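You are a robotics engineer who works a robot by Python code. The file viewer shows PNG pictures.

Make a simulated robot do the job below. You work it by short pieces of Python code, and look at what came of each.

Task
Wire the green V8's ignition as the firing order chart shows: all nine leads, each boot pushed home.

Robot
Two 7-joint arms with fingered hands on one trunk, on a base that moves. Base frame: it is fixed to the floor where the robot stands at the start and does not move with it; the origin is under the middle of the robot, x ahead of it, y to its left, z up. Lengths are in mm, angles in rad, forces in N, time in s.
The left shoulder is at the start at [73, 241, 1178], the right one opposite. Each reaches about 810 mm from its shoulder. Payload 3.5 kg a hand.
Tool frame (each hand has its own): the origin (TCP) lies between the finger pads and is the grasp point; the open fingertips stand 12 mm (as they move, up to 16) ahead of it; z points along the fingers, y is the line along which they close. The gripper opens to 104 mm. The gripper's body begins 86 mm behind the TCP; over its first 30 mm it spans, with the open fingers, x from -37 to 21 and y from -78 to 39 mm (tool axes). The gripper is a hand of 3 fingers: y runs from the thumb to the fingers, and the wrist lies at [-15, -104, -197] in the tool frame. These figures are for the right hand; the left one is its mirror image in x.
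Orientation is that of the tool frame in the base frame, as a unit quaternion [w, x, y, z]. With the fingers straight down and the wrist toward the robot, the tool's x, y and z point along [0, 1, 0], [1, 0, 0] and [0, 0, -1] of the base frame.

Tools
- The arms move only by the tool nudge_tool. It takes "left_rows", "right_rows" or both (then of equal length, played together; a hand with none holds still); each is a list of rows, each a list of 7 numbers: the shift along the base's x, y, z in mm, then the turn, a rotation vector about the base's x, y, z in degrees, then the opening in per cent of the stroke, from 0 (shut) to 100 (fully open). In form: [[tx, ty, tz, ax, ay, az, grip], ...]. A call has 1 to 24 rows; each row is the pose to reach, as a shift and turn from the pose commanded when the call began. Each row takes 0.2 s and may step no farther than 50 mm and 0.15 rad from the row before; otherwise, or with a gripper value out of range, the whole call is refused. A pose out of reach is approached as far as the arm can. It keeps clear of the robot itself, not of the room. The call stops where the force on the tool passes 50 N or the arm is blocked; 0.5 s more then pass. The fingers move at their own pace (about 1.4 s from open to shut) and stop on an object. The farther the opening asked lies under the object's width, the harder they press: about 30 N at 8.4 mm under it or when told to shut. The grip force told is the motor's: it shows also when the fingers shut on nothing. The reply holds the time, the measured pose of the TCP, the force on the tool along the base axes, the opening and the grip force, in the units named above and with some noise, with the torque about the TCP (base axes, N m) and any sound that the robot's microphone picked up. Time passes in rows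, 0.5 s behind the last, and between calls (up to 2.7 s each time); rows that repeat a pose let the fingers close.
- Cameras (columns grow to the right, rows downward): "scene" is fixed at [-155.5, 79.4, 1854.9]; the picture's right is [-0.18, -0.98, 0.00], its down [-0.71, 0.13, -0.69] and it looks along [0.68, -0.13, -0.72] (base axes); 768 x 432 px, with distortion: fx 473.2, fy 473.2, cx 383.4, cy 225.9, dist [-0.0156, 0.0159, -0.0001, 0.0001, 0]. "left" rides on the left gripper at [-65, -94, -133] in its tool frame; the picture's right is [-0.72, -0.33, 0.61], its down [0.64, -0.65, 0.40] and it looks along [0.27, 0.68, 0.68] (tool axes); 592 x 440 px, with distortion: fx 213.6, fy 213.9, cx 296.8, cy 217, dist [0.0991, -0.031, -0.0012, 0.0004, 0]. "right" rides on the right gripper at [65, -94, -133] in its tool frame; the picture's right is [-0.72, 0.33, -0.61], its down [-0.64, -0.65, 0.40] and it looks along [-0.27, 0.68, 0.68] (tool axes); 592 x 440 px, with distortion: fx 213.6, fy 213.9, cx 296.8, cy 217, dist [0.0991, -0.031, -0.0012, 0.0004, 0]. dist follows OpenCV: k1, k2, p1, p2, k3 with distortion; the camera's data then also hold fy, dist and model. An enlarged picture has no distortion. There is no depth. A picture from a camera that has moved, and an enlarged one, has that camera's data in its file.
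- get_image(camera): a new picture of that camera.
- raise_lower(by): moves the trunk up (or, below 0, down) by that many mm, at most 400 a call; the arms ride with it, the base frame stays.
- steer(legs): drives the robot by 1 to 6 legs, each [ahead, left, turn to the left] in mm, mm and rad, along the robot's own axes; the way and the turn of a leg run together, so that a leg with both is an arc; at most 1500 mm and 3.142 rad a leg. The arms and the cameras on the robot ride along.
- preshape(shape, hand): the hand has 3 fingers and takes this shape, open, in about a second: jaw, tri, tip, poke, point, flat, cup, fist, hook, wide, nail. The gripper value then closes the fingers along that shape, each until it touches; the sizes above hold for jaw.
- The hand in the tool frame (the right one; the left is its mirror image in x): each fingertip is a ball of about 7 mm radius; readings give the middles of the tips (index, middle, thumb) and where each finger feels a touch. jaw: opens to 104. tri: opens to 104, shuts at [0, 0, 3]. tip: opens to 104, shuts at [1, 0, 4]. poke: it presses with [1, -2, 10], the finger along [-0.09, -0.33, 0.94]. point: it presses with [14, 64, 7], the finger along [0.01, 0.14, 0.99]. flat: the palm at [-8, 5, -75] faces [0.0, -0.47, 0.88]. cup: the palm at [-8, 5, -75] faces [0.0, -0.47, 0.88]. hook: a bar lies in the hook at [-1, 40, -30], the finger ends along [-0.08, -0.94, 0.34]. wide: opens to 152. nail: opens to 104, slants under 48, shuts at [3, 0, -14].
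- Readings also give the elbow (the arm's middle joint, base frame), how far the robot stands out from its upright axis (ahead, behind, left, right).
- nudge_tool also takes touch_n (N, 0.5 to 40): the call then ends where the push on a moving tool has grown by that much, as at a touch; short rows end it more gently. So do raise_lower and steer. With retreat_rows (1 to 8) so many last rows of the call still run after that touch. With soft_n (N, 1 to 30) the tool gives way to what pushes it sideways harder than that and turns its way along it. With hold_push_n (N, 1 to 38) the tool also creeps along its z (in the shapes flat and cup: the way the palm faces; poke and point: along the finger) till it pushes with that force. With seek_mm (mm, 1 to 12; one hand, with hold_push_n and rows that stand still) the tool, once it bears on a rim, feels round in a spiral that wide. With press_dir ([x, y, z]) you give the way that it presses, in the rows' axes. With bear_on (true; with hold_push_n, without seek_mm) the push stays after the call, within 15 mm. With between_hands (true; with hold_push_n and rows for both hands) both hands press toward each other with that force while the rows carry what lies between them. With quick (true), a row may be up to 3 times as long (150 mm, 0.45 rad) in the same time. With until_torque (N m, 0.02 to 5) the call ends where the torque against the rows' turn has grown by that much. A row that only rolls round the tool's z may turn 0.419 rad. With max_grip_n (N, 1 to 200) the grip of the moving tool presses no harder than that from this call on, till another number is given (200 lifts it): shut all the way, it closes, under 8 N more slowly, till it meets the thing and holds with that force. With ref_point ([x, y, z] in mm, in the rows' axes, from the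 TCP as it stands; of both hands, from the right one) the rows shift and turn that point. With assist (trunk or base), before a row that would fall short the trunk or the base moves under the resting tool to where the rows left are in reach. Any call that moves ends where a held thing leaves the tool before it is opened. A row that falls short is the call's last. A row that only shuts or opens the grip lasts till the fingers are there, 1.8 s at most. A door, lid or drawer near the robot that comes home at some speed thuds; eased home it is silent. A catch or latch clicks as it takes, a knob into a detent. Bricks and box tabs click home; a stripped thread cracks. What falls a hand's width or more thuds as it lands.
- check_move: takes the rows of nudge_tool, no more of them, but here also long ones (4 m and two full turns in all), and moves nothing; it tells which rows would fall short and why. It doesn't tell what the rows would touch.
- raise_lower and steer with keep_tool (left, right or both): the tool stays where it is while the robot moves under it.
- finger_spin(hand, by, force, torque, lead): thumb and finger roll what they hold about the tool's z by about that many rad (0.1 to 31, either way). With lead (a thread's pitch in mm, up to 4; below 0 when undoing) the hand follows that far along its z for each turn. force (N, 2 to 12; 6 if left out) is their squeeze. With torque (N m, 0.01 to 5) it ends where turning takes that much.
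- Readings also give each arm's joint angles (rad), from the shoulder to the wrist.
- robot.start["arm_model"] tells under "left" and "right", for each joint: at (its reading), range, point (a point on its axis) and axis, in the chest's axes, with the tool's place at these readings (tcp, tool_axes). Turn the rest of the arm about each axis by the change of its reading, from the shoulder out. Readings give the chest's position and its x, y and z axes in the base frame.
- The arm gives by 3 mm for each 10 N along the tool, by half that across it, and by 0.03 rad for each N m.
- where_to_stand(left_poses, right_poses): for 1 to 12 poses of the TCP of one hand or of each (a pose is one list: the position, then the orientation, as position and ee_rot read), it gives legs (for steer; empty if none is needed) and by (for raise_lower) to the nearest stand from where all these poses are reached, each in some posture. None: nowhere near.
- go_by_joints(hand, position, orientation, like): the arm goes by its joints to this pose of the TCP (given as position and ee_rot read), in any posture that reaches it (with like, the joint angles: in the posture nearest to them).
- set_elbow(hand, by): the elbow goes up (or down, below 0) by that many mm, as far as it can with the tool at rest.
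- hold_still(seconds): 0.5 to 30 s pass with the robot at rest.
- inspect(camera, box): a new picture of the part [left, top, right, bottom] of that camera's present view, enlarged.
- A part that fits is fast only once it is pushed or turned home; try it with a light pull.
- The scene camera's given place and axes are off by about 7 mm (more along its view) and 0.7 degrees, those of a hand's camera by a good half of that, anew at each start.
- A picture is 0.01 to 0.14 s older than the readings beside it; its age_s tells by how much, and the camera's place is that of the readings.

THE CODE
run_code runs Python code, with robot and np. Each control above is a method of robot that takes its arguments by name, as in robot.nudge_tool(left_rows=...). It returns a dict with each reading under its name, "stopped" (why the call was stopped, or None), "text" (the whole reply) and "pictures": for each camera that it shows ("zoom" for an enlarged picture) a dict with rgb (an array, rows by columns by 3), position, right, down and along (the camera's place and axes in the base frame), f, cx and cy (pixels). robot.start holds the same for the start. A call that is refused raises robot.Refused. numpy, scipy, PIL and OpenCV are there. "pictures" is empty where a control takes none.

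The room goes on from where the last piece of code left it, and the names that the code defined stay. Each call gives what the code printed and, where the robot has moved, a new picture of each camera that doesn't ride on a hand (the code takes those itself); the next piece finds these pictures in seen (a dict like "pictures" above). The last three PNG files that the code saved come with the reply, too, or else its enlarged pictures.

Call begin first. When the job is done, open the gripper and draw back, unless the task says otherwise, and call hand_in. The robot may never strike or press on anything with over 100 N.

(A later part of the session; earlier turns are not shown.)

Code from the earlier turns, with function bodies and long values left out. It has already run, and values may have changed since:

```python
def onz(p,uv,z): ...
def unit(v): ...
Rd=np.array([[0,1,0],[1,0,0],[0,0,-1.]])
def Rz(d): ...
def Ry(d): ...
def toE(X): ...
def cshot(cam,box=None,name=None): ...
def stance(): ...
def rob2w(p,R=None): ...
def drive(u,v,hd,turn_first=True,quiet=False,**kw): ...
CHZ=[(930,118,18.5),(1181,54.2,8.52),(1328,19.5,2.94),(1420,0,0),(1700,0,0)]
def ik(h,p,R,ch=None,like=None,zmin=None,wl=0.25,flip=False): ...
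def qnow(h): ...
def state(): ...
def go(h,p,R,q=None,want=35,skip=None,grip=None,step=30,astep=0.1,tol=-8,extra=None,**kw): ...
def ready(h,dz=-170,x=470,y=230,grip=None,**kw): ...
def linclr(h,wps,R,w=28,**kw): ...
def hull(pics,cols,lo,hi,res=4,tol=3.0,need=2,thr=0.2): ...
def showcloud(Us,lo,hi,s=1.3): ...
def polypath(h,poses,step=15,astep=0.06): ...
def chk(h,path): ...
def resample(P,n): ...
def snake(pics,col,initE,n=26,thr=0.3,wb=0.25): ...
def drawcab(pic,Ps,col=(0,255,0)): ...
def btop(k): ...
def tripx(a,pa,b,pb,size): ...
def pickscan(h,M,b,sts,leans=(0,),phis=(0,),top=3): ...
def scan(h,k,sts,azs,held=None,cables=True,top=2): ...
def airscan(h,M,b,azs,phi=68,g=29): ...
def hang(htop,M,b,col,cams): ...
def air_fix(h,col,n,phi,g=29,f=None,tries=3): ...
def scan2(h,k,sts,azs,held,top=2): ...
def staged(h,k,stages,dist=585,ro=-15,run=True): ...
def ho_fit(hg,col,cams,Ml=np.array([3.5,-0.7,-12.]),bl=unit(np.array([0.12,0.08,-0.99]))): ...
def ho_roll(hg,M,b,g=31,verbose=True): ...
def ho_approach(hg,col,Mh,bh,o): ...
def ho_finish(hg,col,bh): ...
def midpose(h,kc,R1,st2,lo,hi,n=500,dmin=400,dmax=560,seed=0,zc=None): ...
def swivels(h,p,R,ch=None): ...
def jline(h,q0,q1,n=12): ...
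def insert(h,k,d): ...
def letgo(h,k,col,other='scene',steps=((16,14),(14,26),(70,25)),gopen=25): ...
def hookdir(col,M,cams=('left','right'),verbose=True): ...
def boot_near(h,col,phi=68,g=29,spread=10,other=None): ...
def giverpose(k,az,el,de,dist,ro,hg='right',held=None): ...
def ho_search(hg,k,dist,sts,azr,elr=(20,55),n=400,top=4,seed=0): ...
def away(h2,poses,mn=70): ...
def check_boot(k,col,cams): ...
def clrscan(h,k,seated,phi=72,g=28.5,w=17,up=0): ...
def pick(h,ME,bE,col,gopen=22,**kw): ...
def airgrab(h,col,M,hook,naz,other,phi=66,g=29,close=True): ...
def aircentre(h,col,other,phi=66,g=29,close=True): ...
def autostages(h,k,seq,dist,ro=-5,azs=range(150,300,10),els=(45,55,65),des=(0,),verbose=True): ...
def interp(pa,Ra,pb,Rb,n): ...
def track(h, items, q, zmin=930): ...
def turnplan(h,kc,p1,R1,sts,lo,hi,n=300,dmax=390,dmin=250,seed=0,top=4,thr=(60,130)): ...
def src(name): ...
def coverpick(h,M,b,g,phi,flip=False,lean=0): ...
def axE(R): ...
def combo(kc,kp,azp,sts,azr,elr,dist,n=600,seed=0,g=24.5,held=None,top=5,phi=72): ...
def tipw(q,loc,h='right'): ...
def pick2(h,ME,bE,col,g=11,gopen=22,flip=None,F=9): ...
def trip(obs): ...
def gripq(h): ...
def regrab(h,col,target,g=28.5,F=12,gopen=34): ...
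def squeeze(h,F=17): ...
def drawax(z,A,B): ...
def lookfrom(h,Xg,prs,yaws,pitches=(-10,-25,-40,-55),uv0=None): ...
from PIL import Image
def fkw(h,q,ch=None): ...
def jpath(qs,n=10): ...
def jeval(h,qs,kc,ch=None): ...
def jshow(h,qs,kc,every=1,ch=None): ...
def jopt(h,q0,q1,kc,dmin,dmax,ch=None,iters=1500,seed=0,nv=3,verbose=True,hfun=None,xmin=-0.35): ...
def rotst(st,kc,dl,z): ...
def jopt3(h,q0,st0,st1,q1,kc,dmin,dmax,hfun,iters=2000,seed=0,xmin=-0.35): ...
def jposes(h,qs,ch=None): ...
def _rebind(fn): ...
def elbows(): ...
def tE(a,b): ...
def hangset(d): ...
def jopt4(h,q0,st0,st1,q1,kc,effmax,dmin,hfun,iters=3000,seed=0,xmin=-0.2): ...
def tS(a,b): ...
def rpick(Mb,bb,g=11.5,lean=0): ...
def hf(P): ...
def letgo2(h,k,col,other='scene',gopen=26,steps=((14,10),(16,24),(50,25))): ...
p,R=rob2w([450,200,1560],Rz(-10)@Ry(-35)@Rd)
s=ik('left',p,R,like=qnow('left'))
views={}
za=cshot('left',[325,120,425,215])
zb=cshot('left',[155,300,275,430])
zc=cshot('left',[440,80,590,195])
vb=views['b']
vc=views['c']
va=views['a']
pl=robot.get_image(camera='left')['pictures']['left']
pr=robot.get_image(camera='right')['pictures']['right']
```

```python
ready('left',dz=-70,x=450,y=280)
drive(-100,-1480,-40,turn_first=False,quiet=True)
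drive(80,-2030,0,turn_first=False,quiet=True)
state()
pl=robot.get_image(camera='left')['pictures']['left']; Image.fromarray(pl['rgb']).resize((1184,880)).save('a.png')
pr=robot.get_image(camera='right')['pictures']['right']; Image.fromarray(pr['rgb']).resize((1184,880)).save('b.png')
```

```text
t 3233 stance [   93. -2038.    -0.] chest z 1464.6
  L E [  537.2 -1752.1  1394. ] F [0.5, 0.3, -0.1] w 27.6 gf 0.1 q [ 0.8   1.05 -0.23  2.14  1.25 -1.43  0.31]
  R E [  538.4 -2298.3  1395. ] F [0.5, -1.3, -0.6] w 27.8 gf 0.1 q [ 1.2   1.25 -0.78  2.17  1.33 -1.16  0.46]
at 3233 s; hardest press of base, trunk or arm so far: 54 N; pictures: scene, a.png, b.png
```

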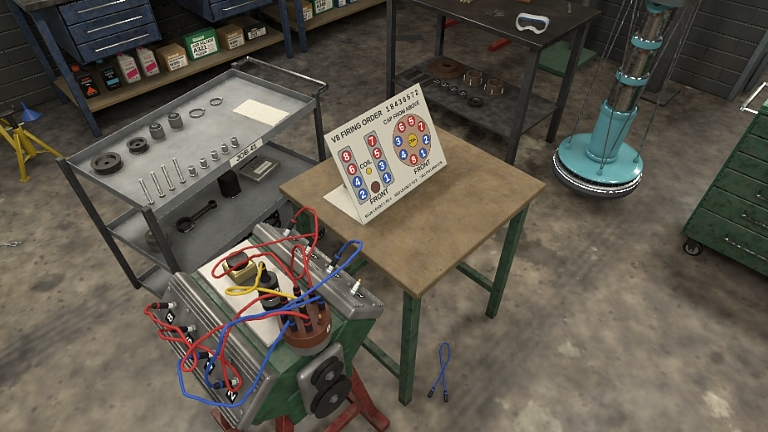

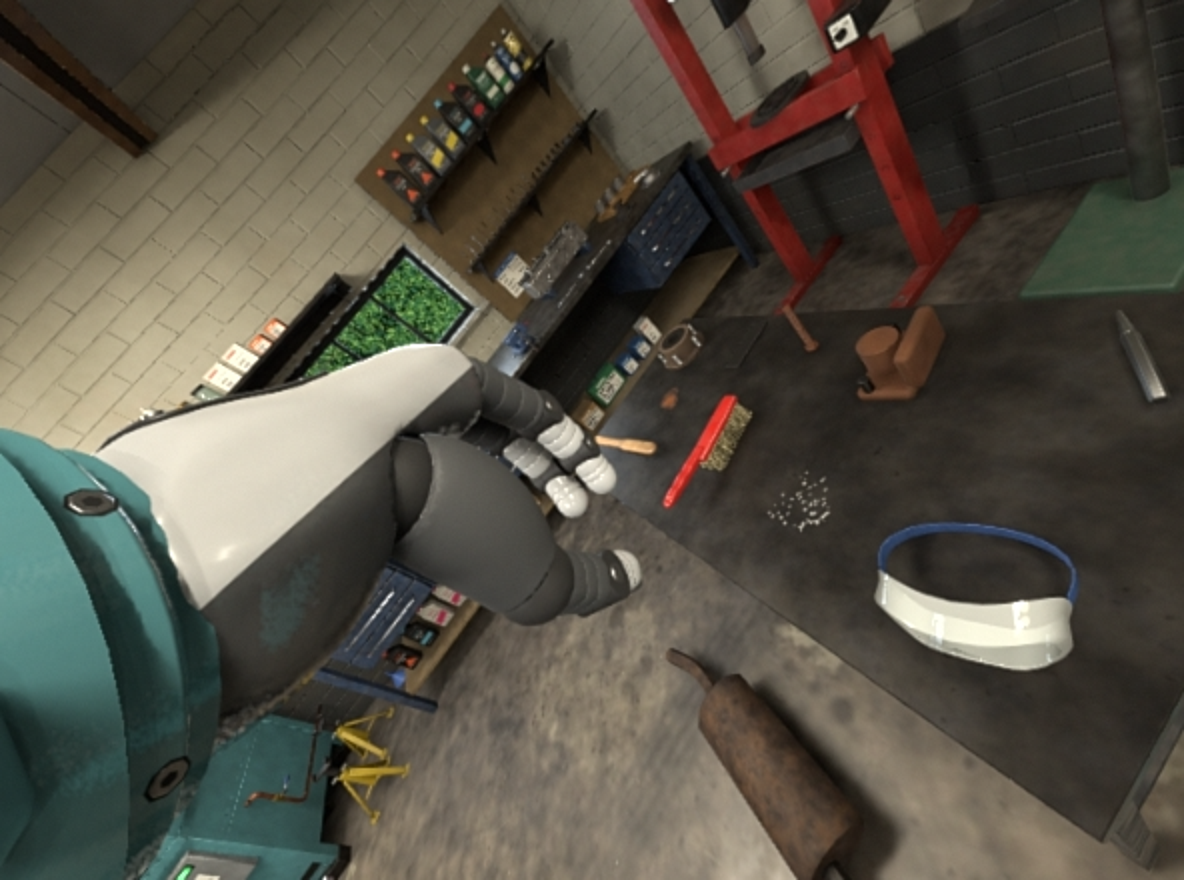

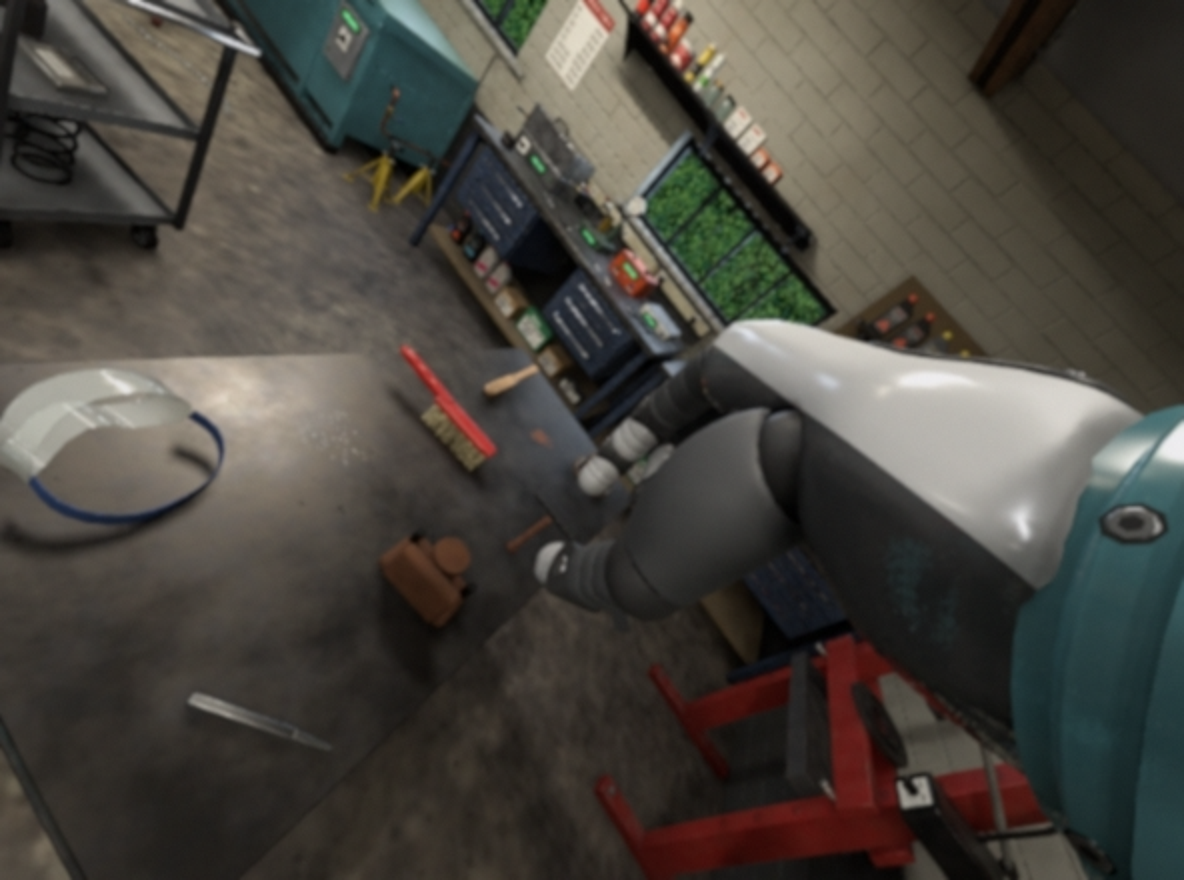

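```python
za=cshot('left',[522,140,592,215]); zb=cshot('right',[85,320,185,395])
Image.fromarray(za['rgb']).save('a.png'); Image.fromarray(zb['rgb']).save('b.png')
A=trip([(pl,(579,200)),(pr,(95,349))]); B=trip([(pl,(560,156)),(pr,(166,374))]); print(toE(A),toE(B),np.linalg.norm(A-B))
A2=trip([(pl,(334,252)),(pr,(202,175))]); B2=trip([(pl,(366,199)),(pr,(247,227))]); print('brush',toE(A2),toE(B2),np.linalg.norm(A2-B2))
zc=cshot('left',[215,40,335,180]); Image.fromarray(zc['rgb']).save('c.png')
```

```text
[  569.444 -2213.632   845.173] [  645.547 -2347.13    839.873] 153.75777095900125
brush [ 1040.234 -1824.965   910.173] [ 1096.045 -2096.924   890.328] 278.33515993717214
at 3233 s; hardest press of base, trunk or arm so far: 54 N; pictures: a.png, b.png, c.png
```

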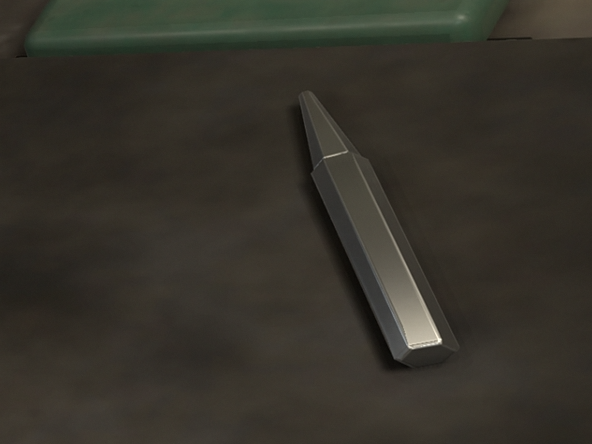

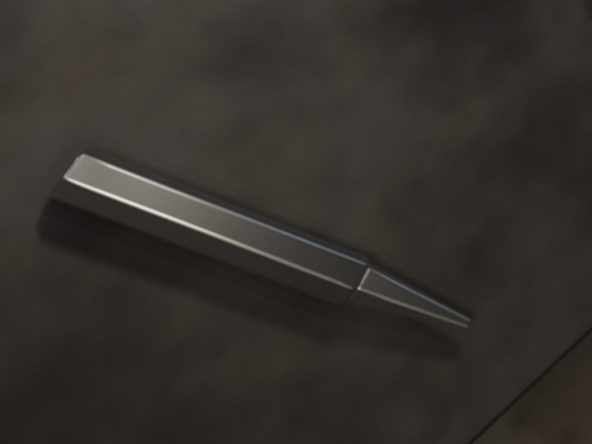

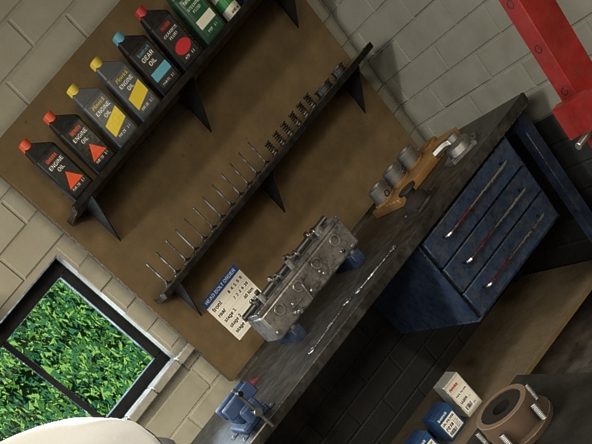

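```python
drive(-100,-1450,20,turn_first=False,quiet=True)
drive(-620,-1200,70,turn_first=False,quiet=True)
drive(-800,-100,100,turn_first=False,quiet=True)
drive(-1500,650,120,turn_first=False,quiet=True)
state()
pl=robot.get_image(camera='left')['pictures']['left']; Image.fromarray(pl['rgb']).resize((1184,880)).save('a.png')
pr=robot.get_image(camera='right')['pictures']['right']; Image.fromarray(pr['rgb']).resize((1184,880)).save('b.png')
```

```text
t 3257 stance [-1497.   654.   119.] chest z 1463.9
  L E [-1963.1   906.   1392.3] F [0.9, -0.5, 0.7] w 27.6 gf 0.1 q [ 0.8   1.05 -0.23  2.14  1.25 -1.43  0.31]
  R E [-1486.9  1172.8  1397. ] F [0.4, -0.4, -0.1] w 27.8 gf 0.1 q [ 1.2   1.25 -0.78  2.17  1.33 -1.16  0.46]
at 3257 s; hardest press of base, trunk or arm so far: 54 N; pictures: scene, a.png, b.png
```

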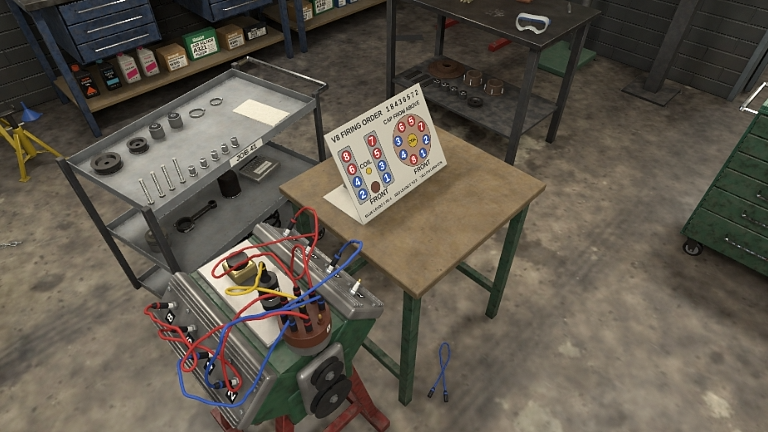

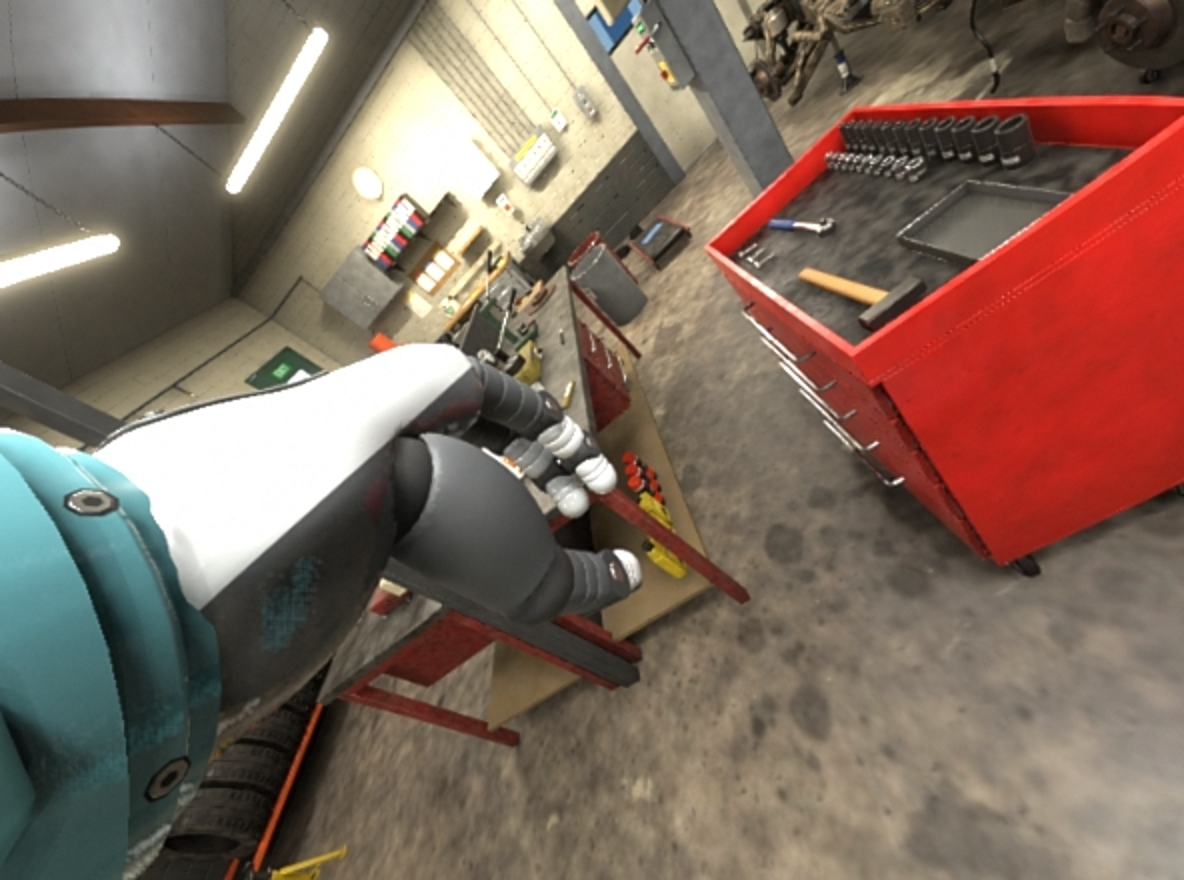

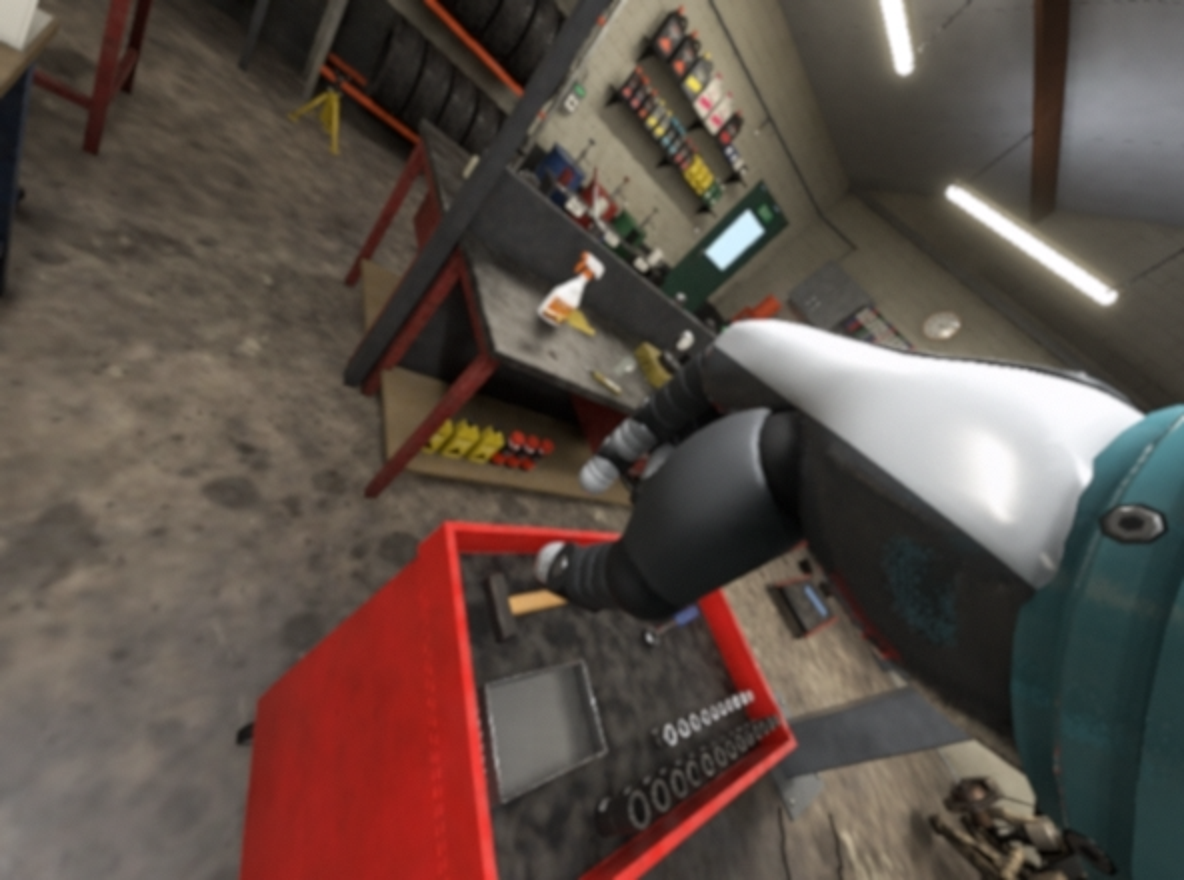

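```python
def tLR(a,b): return toE(trip([(pl,(a[0]/2,a[1]/2)),(pr,(b[0]/2,b[1]/2))])).round(0)
print('cab near-left top',tLR((856,350),(446,523)),'cab far right',tLR((850,107),(795,742)),'cab bottom',tLR((1003,565),(262,700)))
print('cab far-left',toE(onz(pl,(353,123),1030)).round(0))
print('bench leg',tLR((745,598),(372,494)),'probe',tLR((568,393),(605,382)),'post',tLR((632,680),(352,380)))
print('handles',toE(onz(pl,(446,242),250)).round(0))
za=cshot('left',[255,165,315,215]); zb=cshot('right',[265,150,345,210])
Image.fromarray(za['rgb']).save('a.png'); Image.fromarray(zb['rgb']).save('b.png')
```

```text
cab near-left top [-1736.  1402.   942.] cab far right [-1261.  2231.   927.] cab bottom [-1719.  1413.    87.]
cab far-left [-1764.  1956.  1030.]
bench leg [-2401.  1728.   -50.] probe [-2389.  2151.   891.] post [-2994.  1665.   -57.]
handles [-1779.  1638.   250.]
at 3257 s; hardest press of base, trunk or arm so far: 54 N; pictures: a.png, b.png
```

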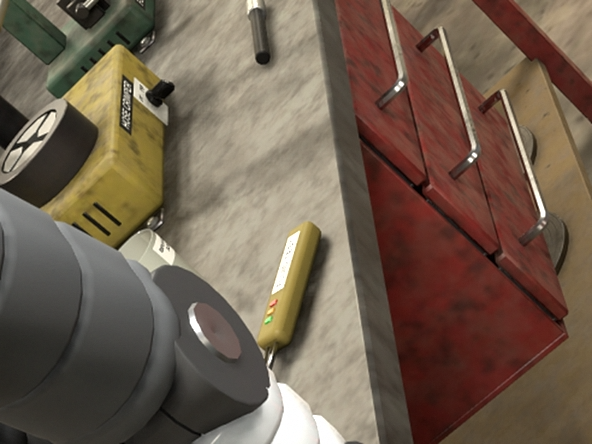

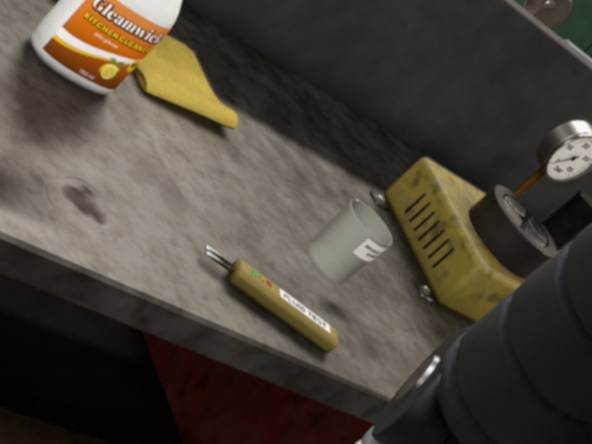

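```python
p,R=rob2w([450,200,1560],Rz(-10)@Ry(-35)@Rd); s=ik('left',p,R,like=qnow('left'))
go('left',p,R,q=s['q'])
drive(-1950,1100,150,turn_first=False,quiet=True)
drive(-2500,1220,200,turn_first=False,quiet=True)
state(); elbows()
pl=robot.get_image(camera='left')['pictures']['left']; Image.fromarray(pl['rgb']).resize((1184,880)).save('a.png')
pr=robot.get_image(camera='right')['pictures']['right']; Image.fromarray(pr['rgb']).save('b.png')
```

```text
t 3270 stance [-2509.  1229.  -162.] chest z 1464.9
  L E [-2873.9   902.8  1561.4] F [-1.2, 0.0, -0.7] w 27.6 gf 0.1 q [ 1.41  0.72 -0.48  2.23  0.87 -1.78  0.78]
  R E [-3016.6  1342.7  1396. ] F [0.3, 0.1, -0.4] w 27.8 gf 0.1 q [ 1.2   1.25 -0.78  2.17  1.33 -1.16  0.46]
elbows [-2622.   742.  1450.] [-2807.  1686.  1442.]
at 3269 s; hardest press of base, trunk or arm so far: 54 N; pictures: scene, a.png, b.png
```

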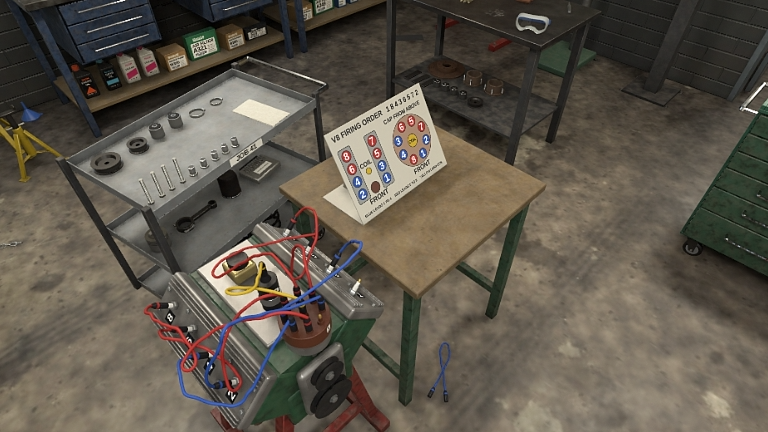

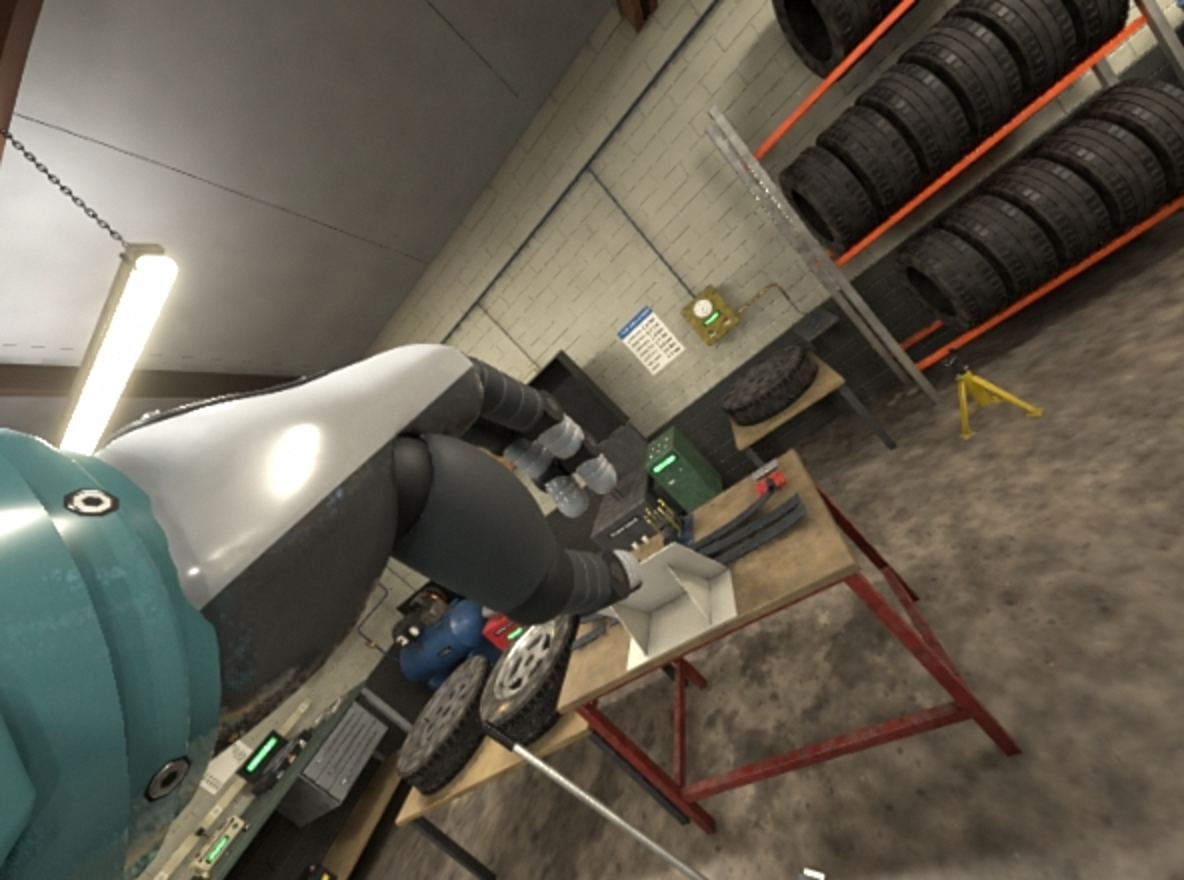

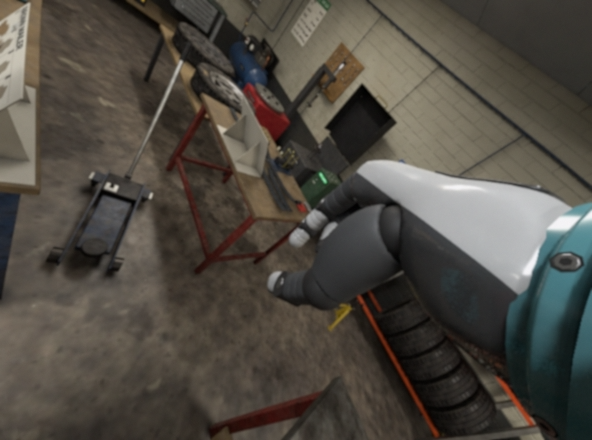

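```python
za=cshot('left',[315,215,425,297]); Image.fromarray(za['rgb']).save('a.png')
drive(-2000,1150,-162,turn_first=False,quiet=True); elbows(); state()
```

```text
elbows [-2115.   672.  1448.] [-2297.  1613.  1438.]
t 3273 stance [-2008.  1162.  -162.] chest z 1463.7
  L E [-2369.5   828.8  1560.7] F [-0.4, -0.5, -0.4] w 27.6 gf 0.1 q [ 1.41  0.72 -0.48  2.23  0.87 -1.78  0.78]
  R E [-2513.6  1269.3  1394.1] F [-0.6, -0.3, 0.1] w 27.8 gf 0.0 q [ 1.2   1.25 -0.78  2.17  1.33 -1.16  0.46]
at 3273 s; hardest press of base, trunk or arm so far: 54 N; pictures: scene, a.png
```

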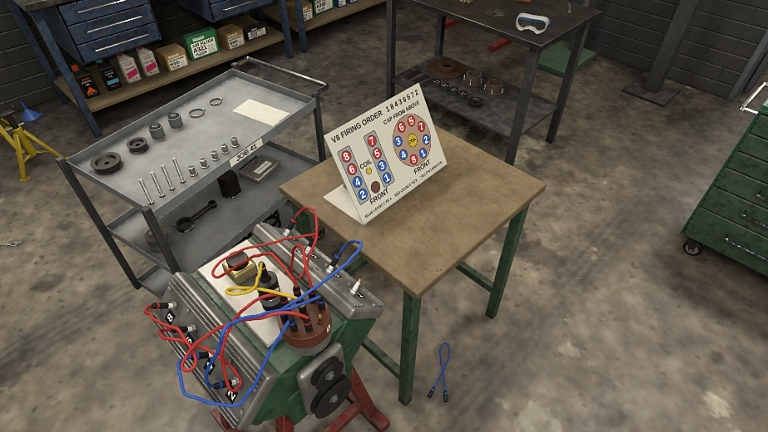

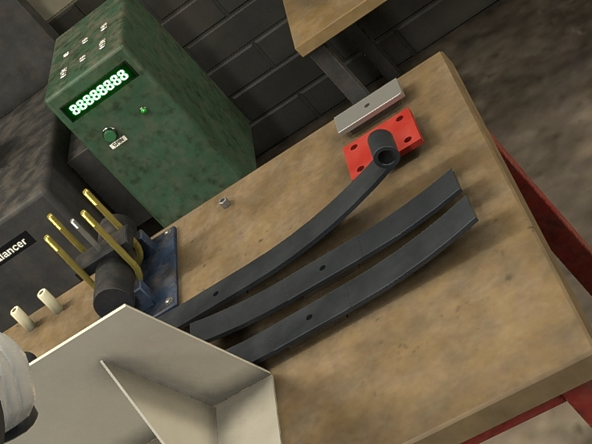

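```python
drive(-2008,1162,115,quiet=True)
drive(-2050,1330,110,turn_first=False,quiet=True); elbows(); state()
pl=robot.get_image(camera='left')['pictures']['left']; Image.fromarray(pl['rgb']).resize((1184,880)).save('a.png')
pr=robot.get_image(camera='right')['pictures']['right']; Image.fromarray(pr['rgb']).resize((1184,880)).save('b.png')
```

```text
elbows [-2541.  1427.  1452.] [-1604.  1635.  1442.]
t 3279 stance [-2051.  1329.   110.] chest z 1464.8
  L E [-2389.6  1682.7  1561.4] F [1.1, 0.6, 0.0] w 27.6 gf 0.1 q [ 1.41  0.72 -0.48  2.23  0.87 -1.78  0.78]
  R E [-1954.4  1837.9  1394.4] F [0.2, -0.7, 0.5] w 27.8 gf 0.0 q [ 1.2   1.25 -0.78  2.17  1.33 -1.16  0.46]
at 3279 s; hardest press of base, trunk or arm so far: 54 N; pictures: scene, a.png, b.png
```

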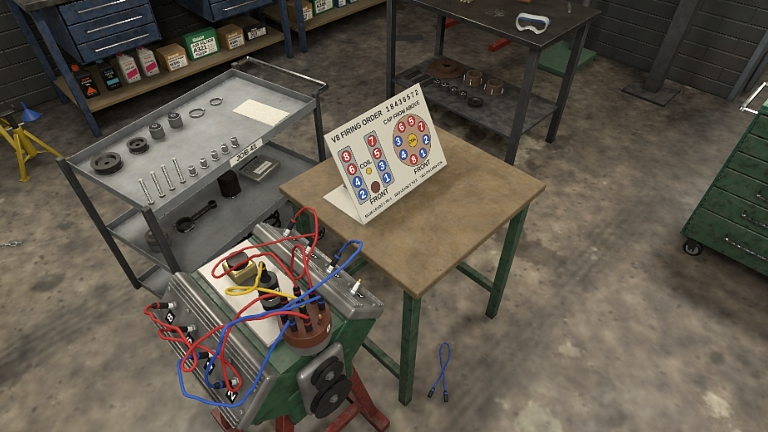

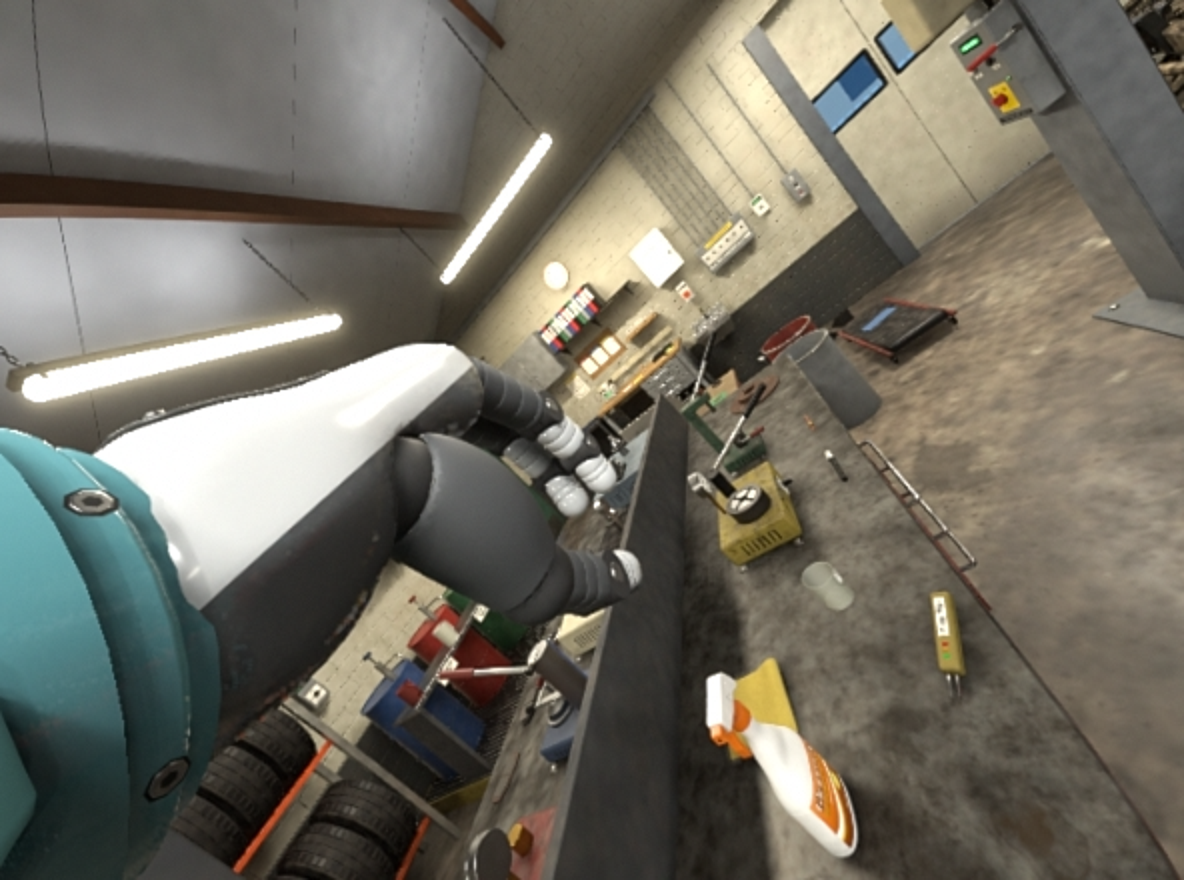

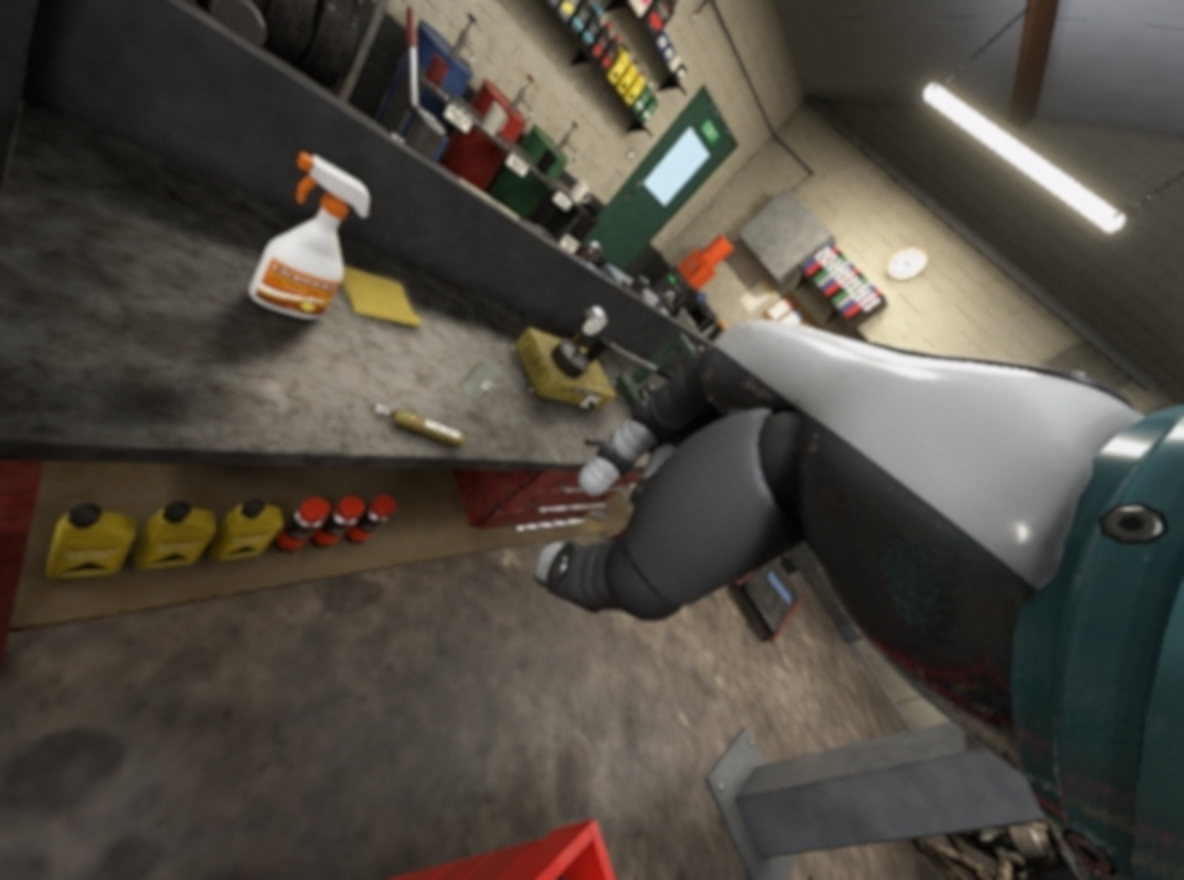

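```python
za=cshot('left',[425,285,525,360]); zb=cshot('right',[170,182,250,242])
Image.fromarray(za['rgb']).resize((1184,888)).save('a.png'); Image.fromarray(zb['rgb']).save('b.png')
print('rear',tLR((940,594),(462,441)),'front',tLR((953,673),(394,416)),'tips',tLR((956,697),(376,408)))
print('bottle top',tLR((716,676),(365,200)),'base',tLR((840,845),(290,310)),'beaker',tLR((820,575),(480,370)),'crimper',tLR((730,560),(520,340)))
for px in ((1183,878),(990,608),(850,432)): print('edge',toE(onz(pl,(px[0]/2,px[1]/2),880)).round(0))
print('cab corner',toE(onz(pr,(297,411),940)).round(0))
```

```text
rear [-2379.  2243.   874.] front [-2425.  2112.   873.] tips [-2439.  2081.   872.]
bottle top [-2663.  2010.  1123.] base [-2695.  1984.   817.] beaker [-2526.  2296.   952.] crimper [-2768.  2566.   887.]
edge [-2334.  1850.   880.]
edge [-2332.  2189.   880.]
edge [-2332.  2859.   880.]
cab corner [-1736.  2199.   940.]
at 3279 s; hardest press of base, trunk or arm so far: 54 N; pictures: a.png, b.png
```

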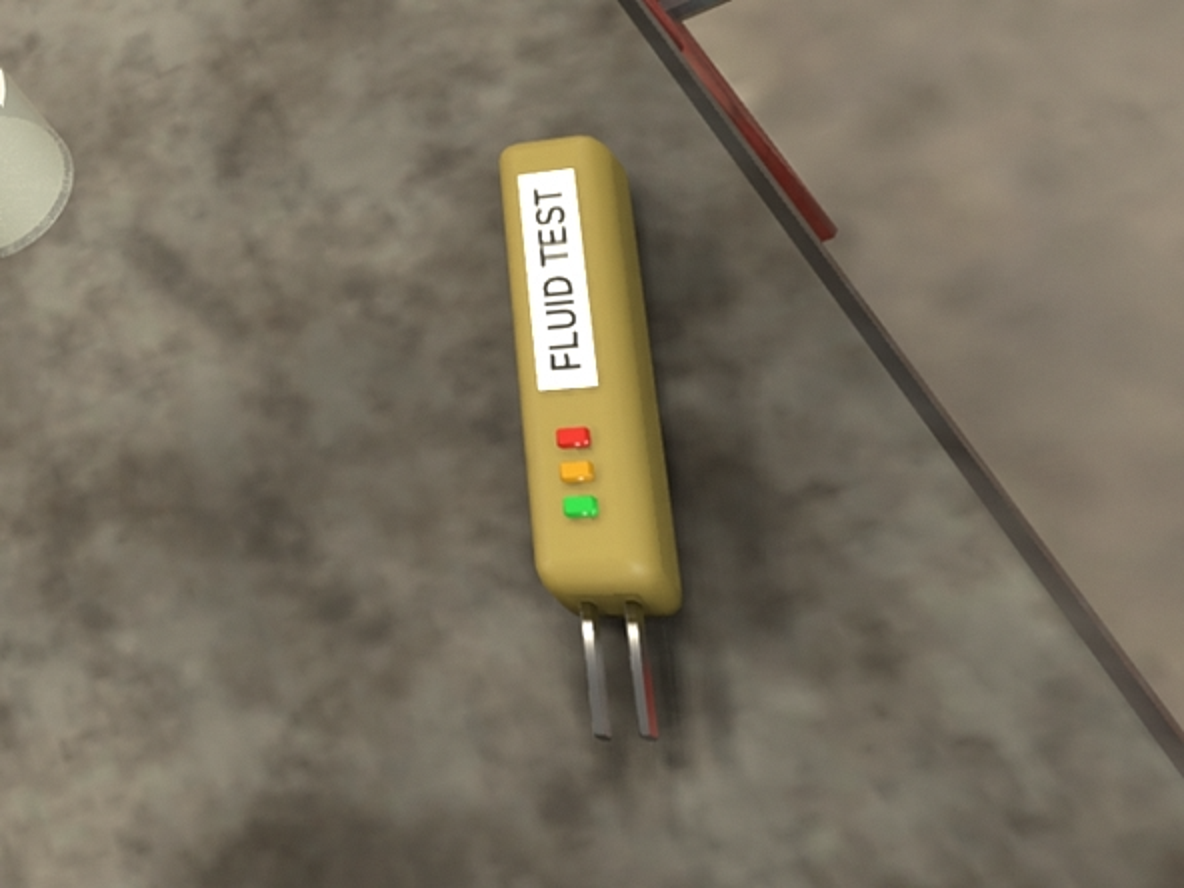

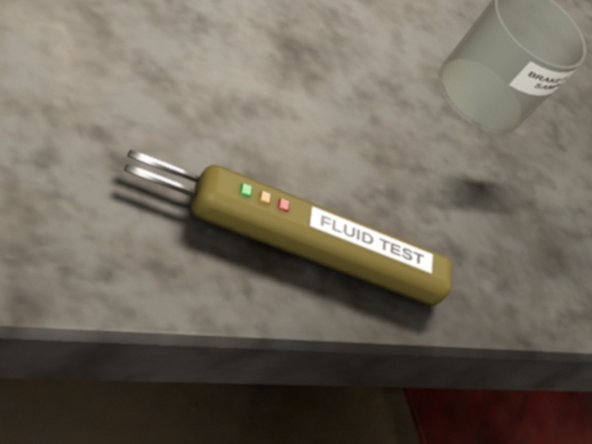

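```python
def Z(px,z=872): return toE(onz(za,(px[0]/2,px[1]/2),z))
tA,tB=Z((601,738)),Z((649,738)); rA,rB=Z((587,606)),Z((633,606))
print(tA,tB,np.linalg.norm(tA-tB),np.linalg.norm(rA-rB),np.linalg.norm(tA-rA))
ax=unit(tA-rA); print(ax); side=np.array([-ax[1],ax[0],0]); print('gap c-c',(tB-tA)@side,'dia',(Z((608,715))-Z((591,715)))@side)
print('top width',(Z((640,420),880)-Z((522,420),880))@side, 'rear',Z((560,140),880))
A=trip([(za,(601/2,738/2)),(zb,(129,154))]); B=trip([(za,(649/2,738/2)),(zb,(127,168))]); print(toE(A),toE(B))
L1=trip([(za,(573/2,436/2)),(zb,(284,204))]); print('red led',toE(L1))
C1=trip([(za,(518/2,175/2)),(zb,(433,255))]); print('label corner',toE(C1))
```

```text
[-2436.676  2085.888   872.   ] [-2426.669  2082.382   872.   ] 10.603512207985837 10.535972105393046 35.56098162429466
[-0.34 -0.94  0.  ]
gap c-c 10.602981928130278 dia 3.819054956400084
top width 28.29507443956312 rear [-2367.789  2249.015   880.   ]
[-2433.976  2075.964   887.373] [-2424.136  2072.465   887.932]
red led [-2402.587  2143.196   900.754]
label corner [-2380.498  2227.075   898.696]
at 3279 s; hardest press of base, trunk or arm so far: 54 N; pictures: none, as the robot has not moved
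```

```python
print(stance() if callable(stance) else stance)
for n in ['drive','go','goto','nudge','ik','chest_at','cshot','czoom','onz','trunk','pose','elbows','state']:
    try: print(src(n)[:600]); print('---')
    except Exception as e: print(n,e)
```

```text
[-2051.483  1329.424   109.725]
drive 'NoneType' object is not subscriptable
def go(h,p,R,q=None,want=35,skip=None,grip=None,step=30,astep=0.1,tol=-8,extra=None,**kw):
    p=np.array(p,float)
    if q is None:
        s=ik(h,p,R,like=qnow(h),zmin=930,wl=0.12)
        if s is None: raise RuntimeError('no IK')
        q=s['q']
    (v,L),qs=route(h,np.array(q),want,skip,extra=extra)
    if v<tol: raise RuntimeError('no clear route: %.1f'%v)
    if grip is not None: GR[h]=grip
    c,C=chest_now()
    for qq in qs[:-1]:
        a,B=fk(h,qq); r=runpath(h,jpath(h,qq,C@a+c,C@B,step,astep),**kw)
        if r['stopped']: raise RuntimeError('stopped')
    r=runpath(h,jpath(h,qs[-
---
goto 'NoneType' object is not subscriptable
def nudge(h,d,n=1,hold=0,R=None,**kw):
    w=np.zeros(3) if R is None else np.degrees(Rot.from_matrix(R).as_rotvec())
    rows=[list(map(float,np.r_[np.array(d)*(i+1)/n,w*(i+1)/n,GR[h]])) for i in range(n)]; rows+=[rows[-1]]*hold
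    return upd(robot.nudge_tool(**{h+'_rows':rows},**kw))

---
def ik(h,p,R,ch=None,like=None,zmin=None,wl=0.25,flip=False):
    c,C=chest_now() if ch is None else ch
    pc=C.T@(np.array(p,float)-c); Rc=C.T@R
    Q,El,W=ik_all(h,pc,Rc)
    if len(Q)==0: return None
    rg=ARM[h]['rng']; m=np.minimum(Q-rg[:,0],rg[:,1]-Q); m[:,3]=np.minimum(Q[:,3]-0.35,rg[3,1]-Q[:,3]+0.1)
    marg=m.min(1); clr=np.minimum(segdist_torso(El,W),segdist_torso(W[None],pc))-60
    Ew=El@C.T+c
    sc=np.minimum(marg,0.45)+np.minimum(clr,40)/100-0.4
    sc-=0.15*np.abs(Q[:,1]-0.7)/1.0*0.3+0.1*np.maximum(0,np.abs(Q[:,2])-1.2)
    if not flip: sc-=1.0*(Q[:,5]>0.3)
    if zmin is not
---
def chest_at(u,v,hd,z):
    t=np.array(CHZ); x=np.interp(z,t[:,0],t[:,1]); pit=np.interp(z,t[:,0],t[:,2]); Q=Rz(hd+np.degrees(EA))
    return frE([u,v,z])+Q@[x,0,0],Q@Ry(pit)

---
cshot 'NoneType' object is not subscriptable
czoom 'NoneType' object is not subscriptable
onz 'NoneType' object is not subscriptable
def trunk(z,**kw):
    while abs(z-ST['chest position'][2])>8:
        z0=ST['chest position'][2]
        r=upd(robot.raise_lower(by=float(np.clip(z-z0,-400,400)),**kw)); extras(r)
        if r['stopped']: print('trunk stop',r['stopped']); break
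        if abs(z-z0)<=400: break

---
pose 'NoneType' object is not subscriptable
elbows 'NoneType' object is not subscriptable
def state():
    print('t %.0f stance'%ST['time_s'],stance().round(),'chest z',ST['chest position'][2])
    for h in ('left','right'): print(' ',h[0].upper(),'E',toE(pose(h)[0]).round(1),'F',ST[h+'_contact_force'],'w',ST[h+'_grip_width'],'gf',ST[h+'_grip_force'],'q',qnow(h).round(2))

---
at 3279 s; hardest press of base, trunk or arm so far: 54 N; pictures: none, as the robot has not moved
```

```python
import inspect as _i
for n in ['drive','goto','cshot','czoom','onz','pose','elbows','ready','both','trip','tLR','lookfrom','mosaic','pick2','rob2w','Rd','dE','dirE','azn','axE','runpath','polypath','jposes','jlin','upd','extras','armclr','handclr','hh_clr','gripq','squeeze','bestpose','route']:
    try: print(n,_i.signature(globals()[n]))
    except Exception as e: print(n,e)
state()
print(elbows())
print(CHZ)
r=robot.get_image(camera='scene'); ps=r['pictures']['scene']
from PIL import Image
Image.fromarray(ps['rgb']).resize((1536,864),Image.LANCZOS).save('a.png')
```

```text
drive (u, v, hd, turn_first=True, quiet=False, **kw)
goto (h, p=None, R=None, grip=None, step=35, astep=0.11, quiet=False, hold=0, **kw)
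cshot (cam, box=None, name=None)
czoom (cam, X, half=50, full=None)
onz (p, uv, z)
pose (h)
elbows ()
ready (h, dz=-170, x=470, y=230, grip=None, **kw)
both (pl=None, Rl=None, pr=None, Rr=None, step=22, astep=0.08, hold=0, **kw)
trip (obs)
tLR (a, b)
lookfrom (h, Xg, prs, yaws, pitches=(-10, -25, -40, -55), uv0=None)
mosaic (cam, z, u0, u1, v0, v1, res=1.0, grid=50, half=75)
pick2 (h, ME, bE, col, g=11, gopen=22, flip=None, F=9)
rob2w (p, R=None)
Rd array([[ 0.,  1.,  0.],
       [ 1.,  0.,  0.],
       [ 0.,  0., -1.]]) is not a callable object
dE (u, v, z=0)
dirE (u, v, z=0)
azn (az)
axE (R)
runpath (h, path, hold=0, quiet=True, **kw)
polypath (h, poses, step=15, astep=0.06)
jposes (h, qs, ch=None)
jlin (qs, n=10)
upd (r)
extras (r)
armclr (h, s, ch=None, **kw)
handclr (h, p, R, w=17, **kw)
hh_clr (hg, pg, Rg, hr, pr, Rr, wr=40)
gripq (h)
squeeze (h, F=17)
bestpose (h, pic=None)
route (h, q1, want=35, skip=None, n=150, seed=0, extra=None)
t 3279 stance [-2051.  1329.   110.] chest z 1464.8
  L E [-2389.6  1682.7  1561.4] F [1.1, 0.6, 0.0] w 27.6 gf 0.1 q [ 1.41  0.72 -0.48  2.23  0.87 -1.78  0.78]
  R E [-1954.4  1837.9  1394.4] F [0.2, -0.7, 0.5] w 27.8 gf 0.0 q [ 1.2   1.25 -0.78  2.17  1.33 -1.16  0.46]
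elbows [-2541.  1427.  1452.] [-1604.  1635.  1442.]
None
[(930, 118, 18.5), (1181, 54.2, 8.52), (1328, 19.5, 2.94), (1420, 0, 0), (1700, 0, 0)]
at 3279 s; hardest press of base, trunk or arm so far: 54 N; pictures: a.png
```

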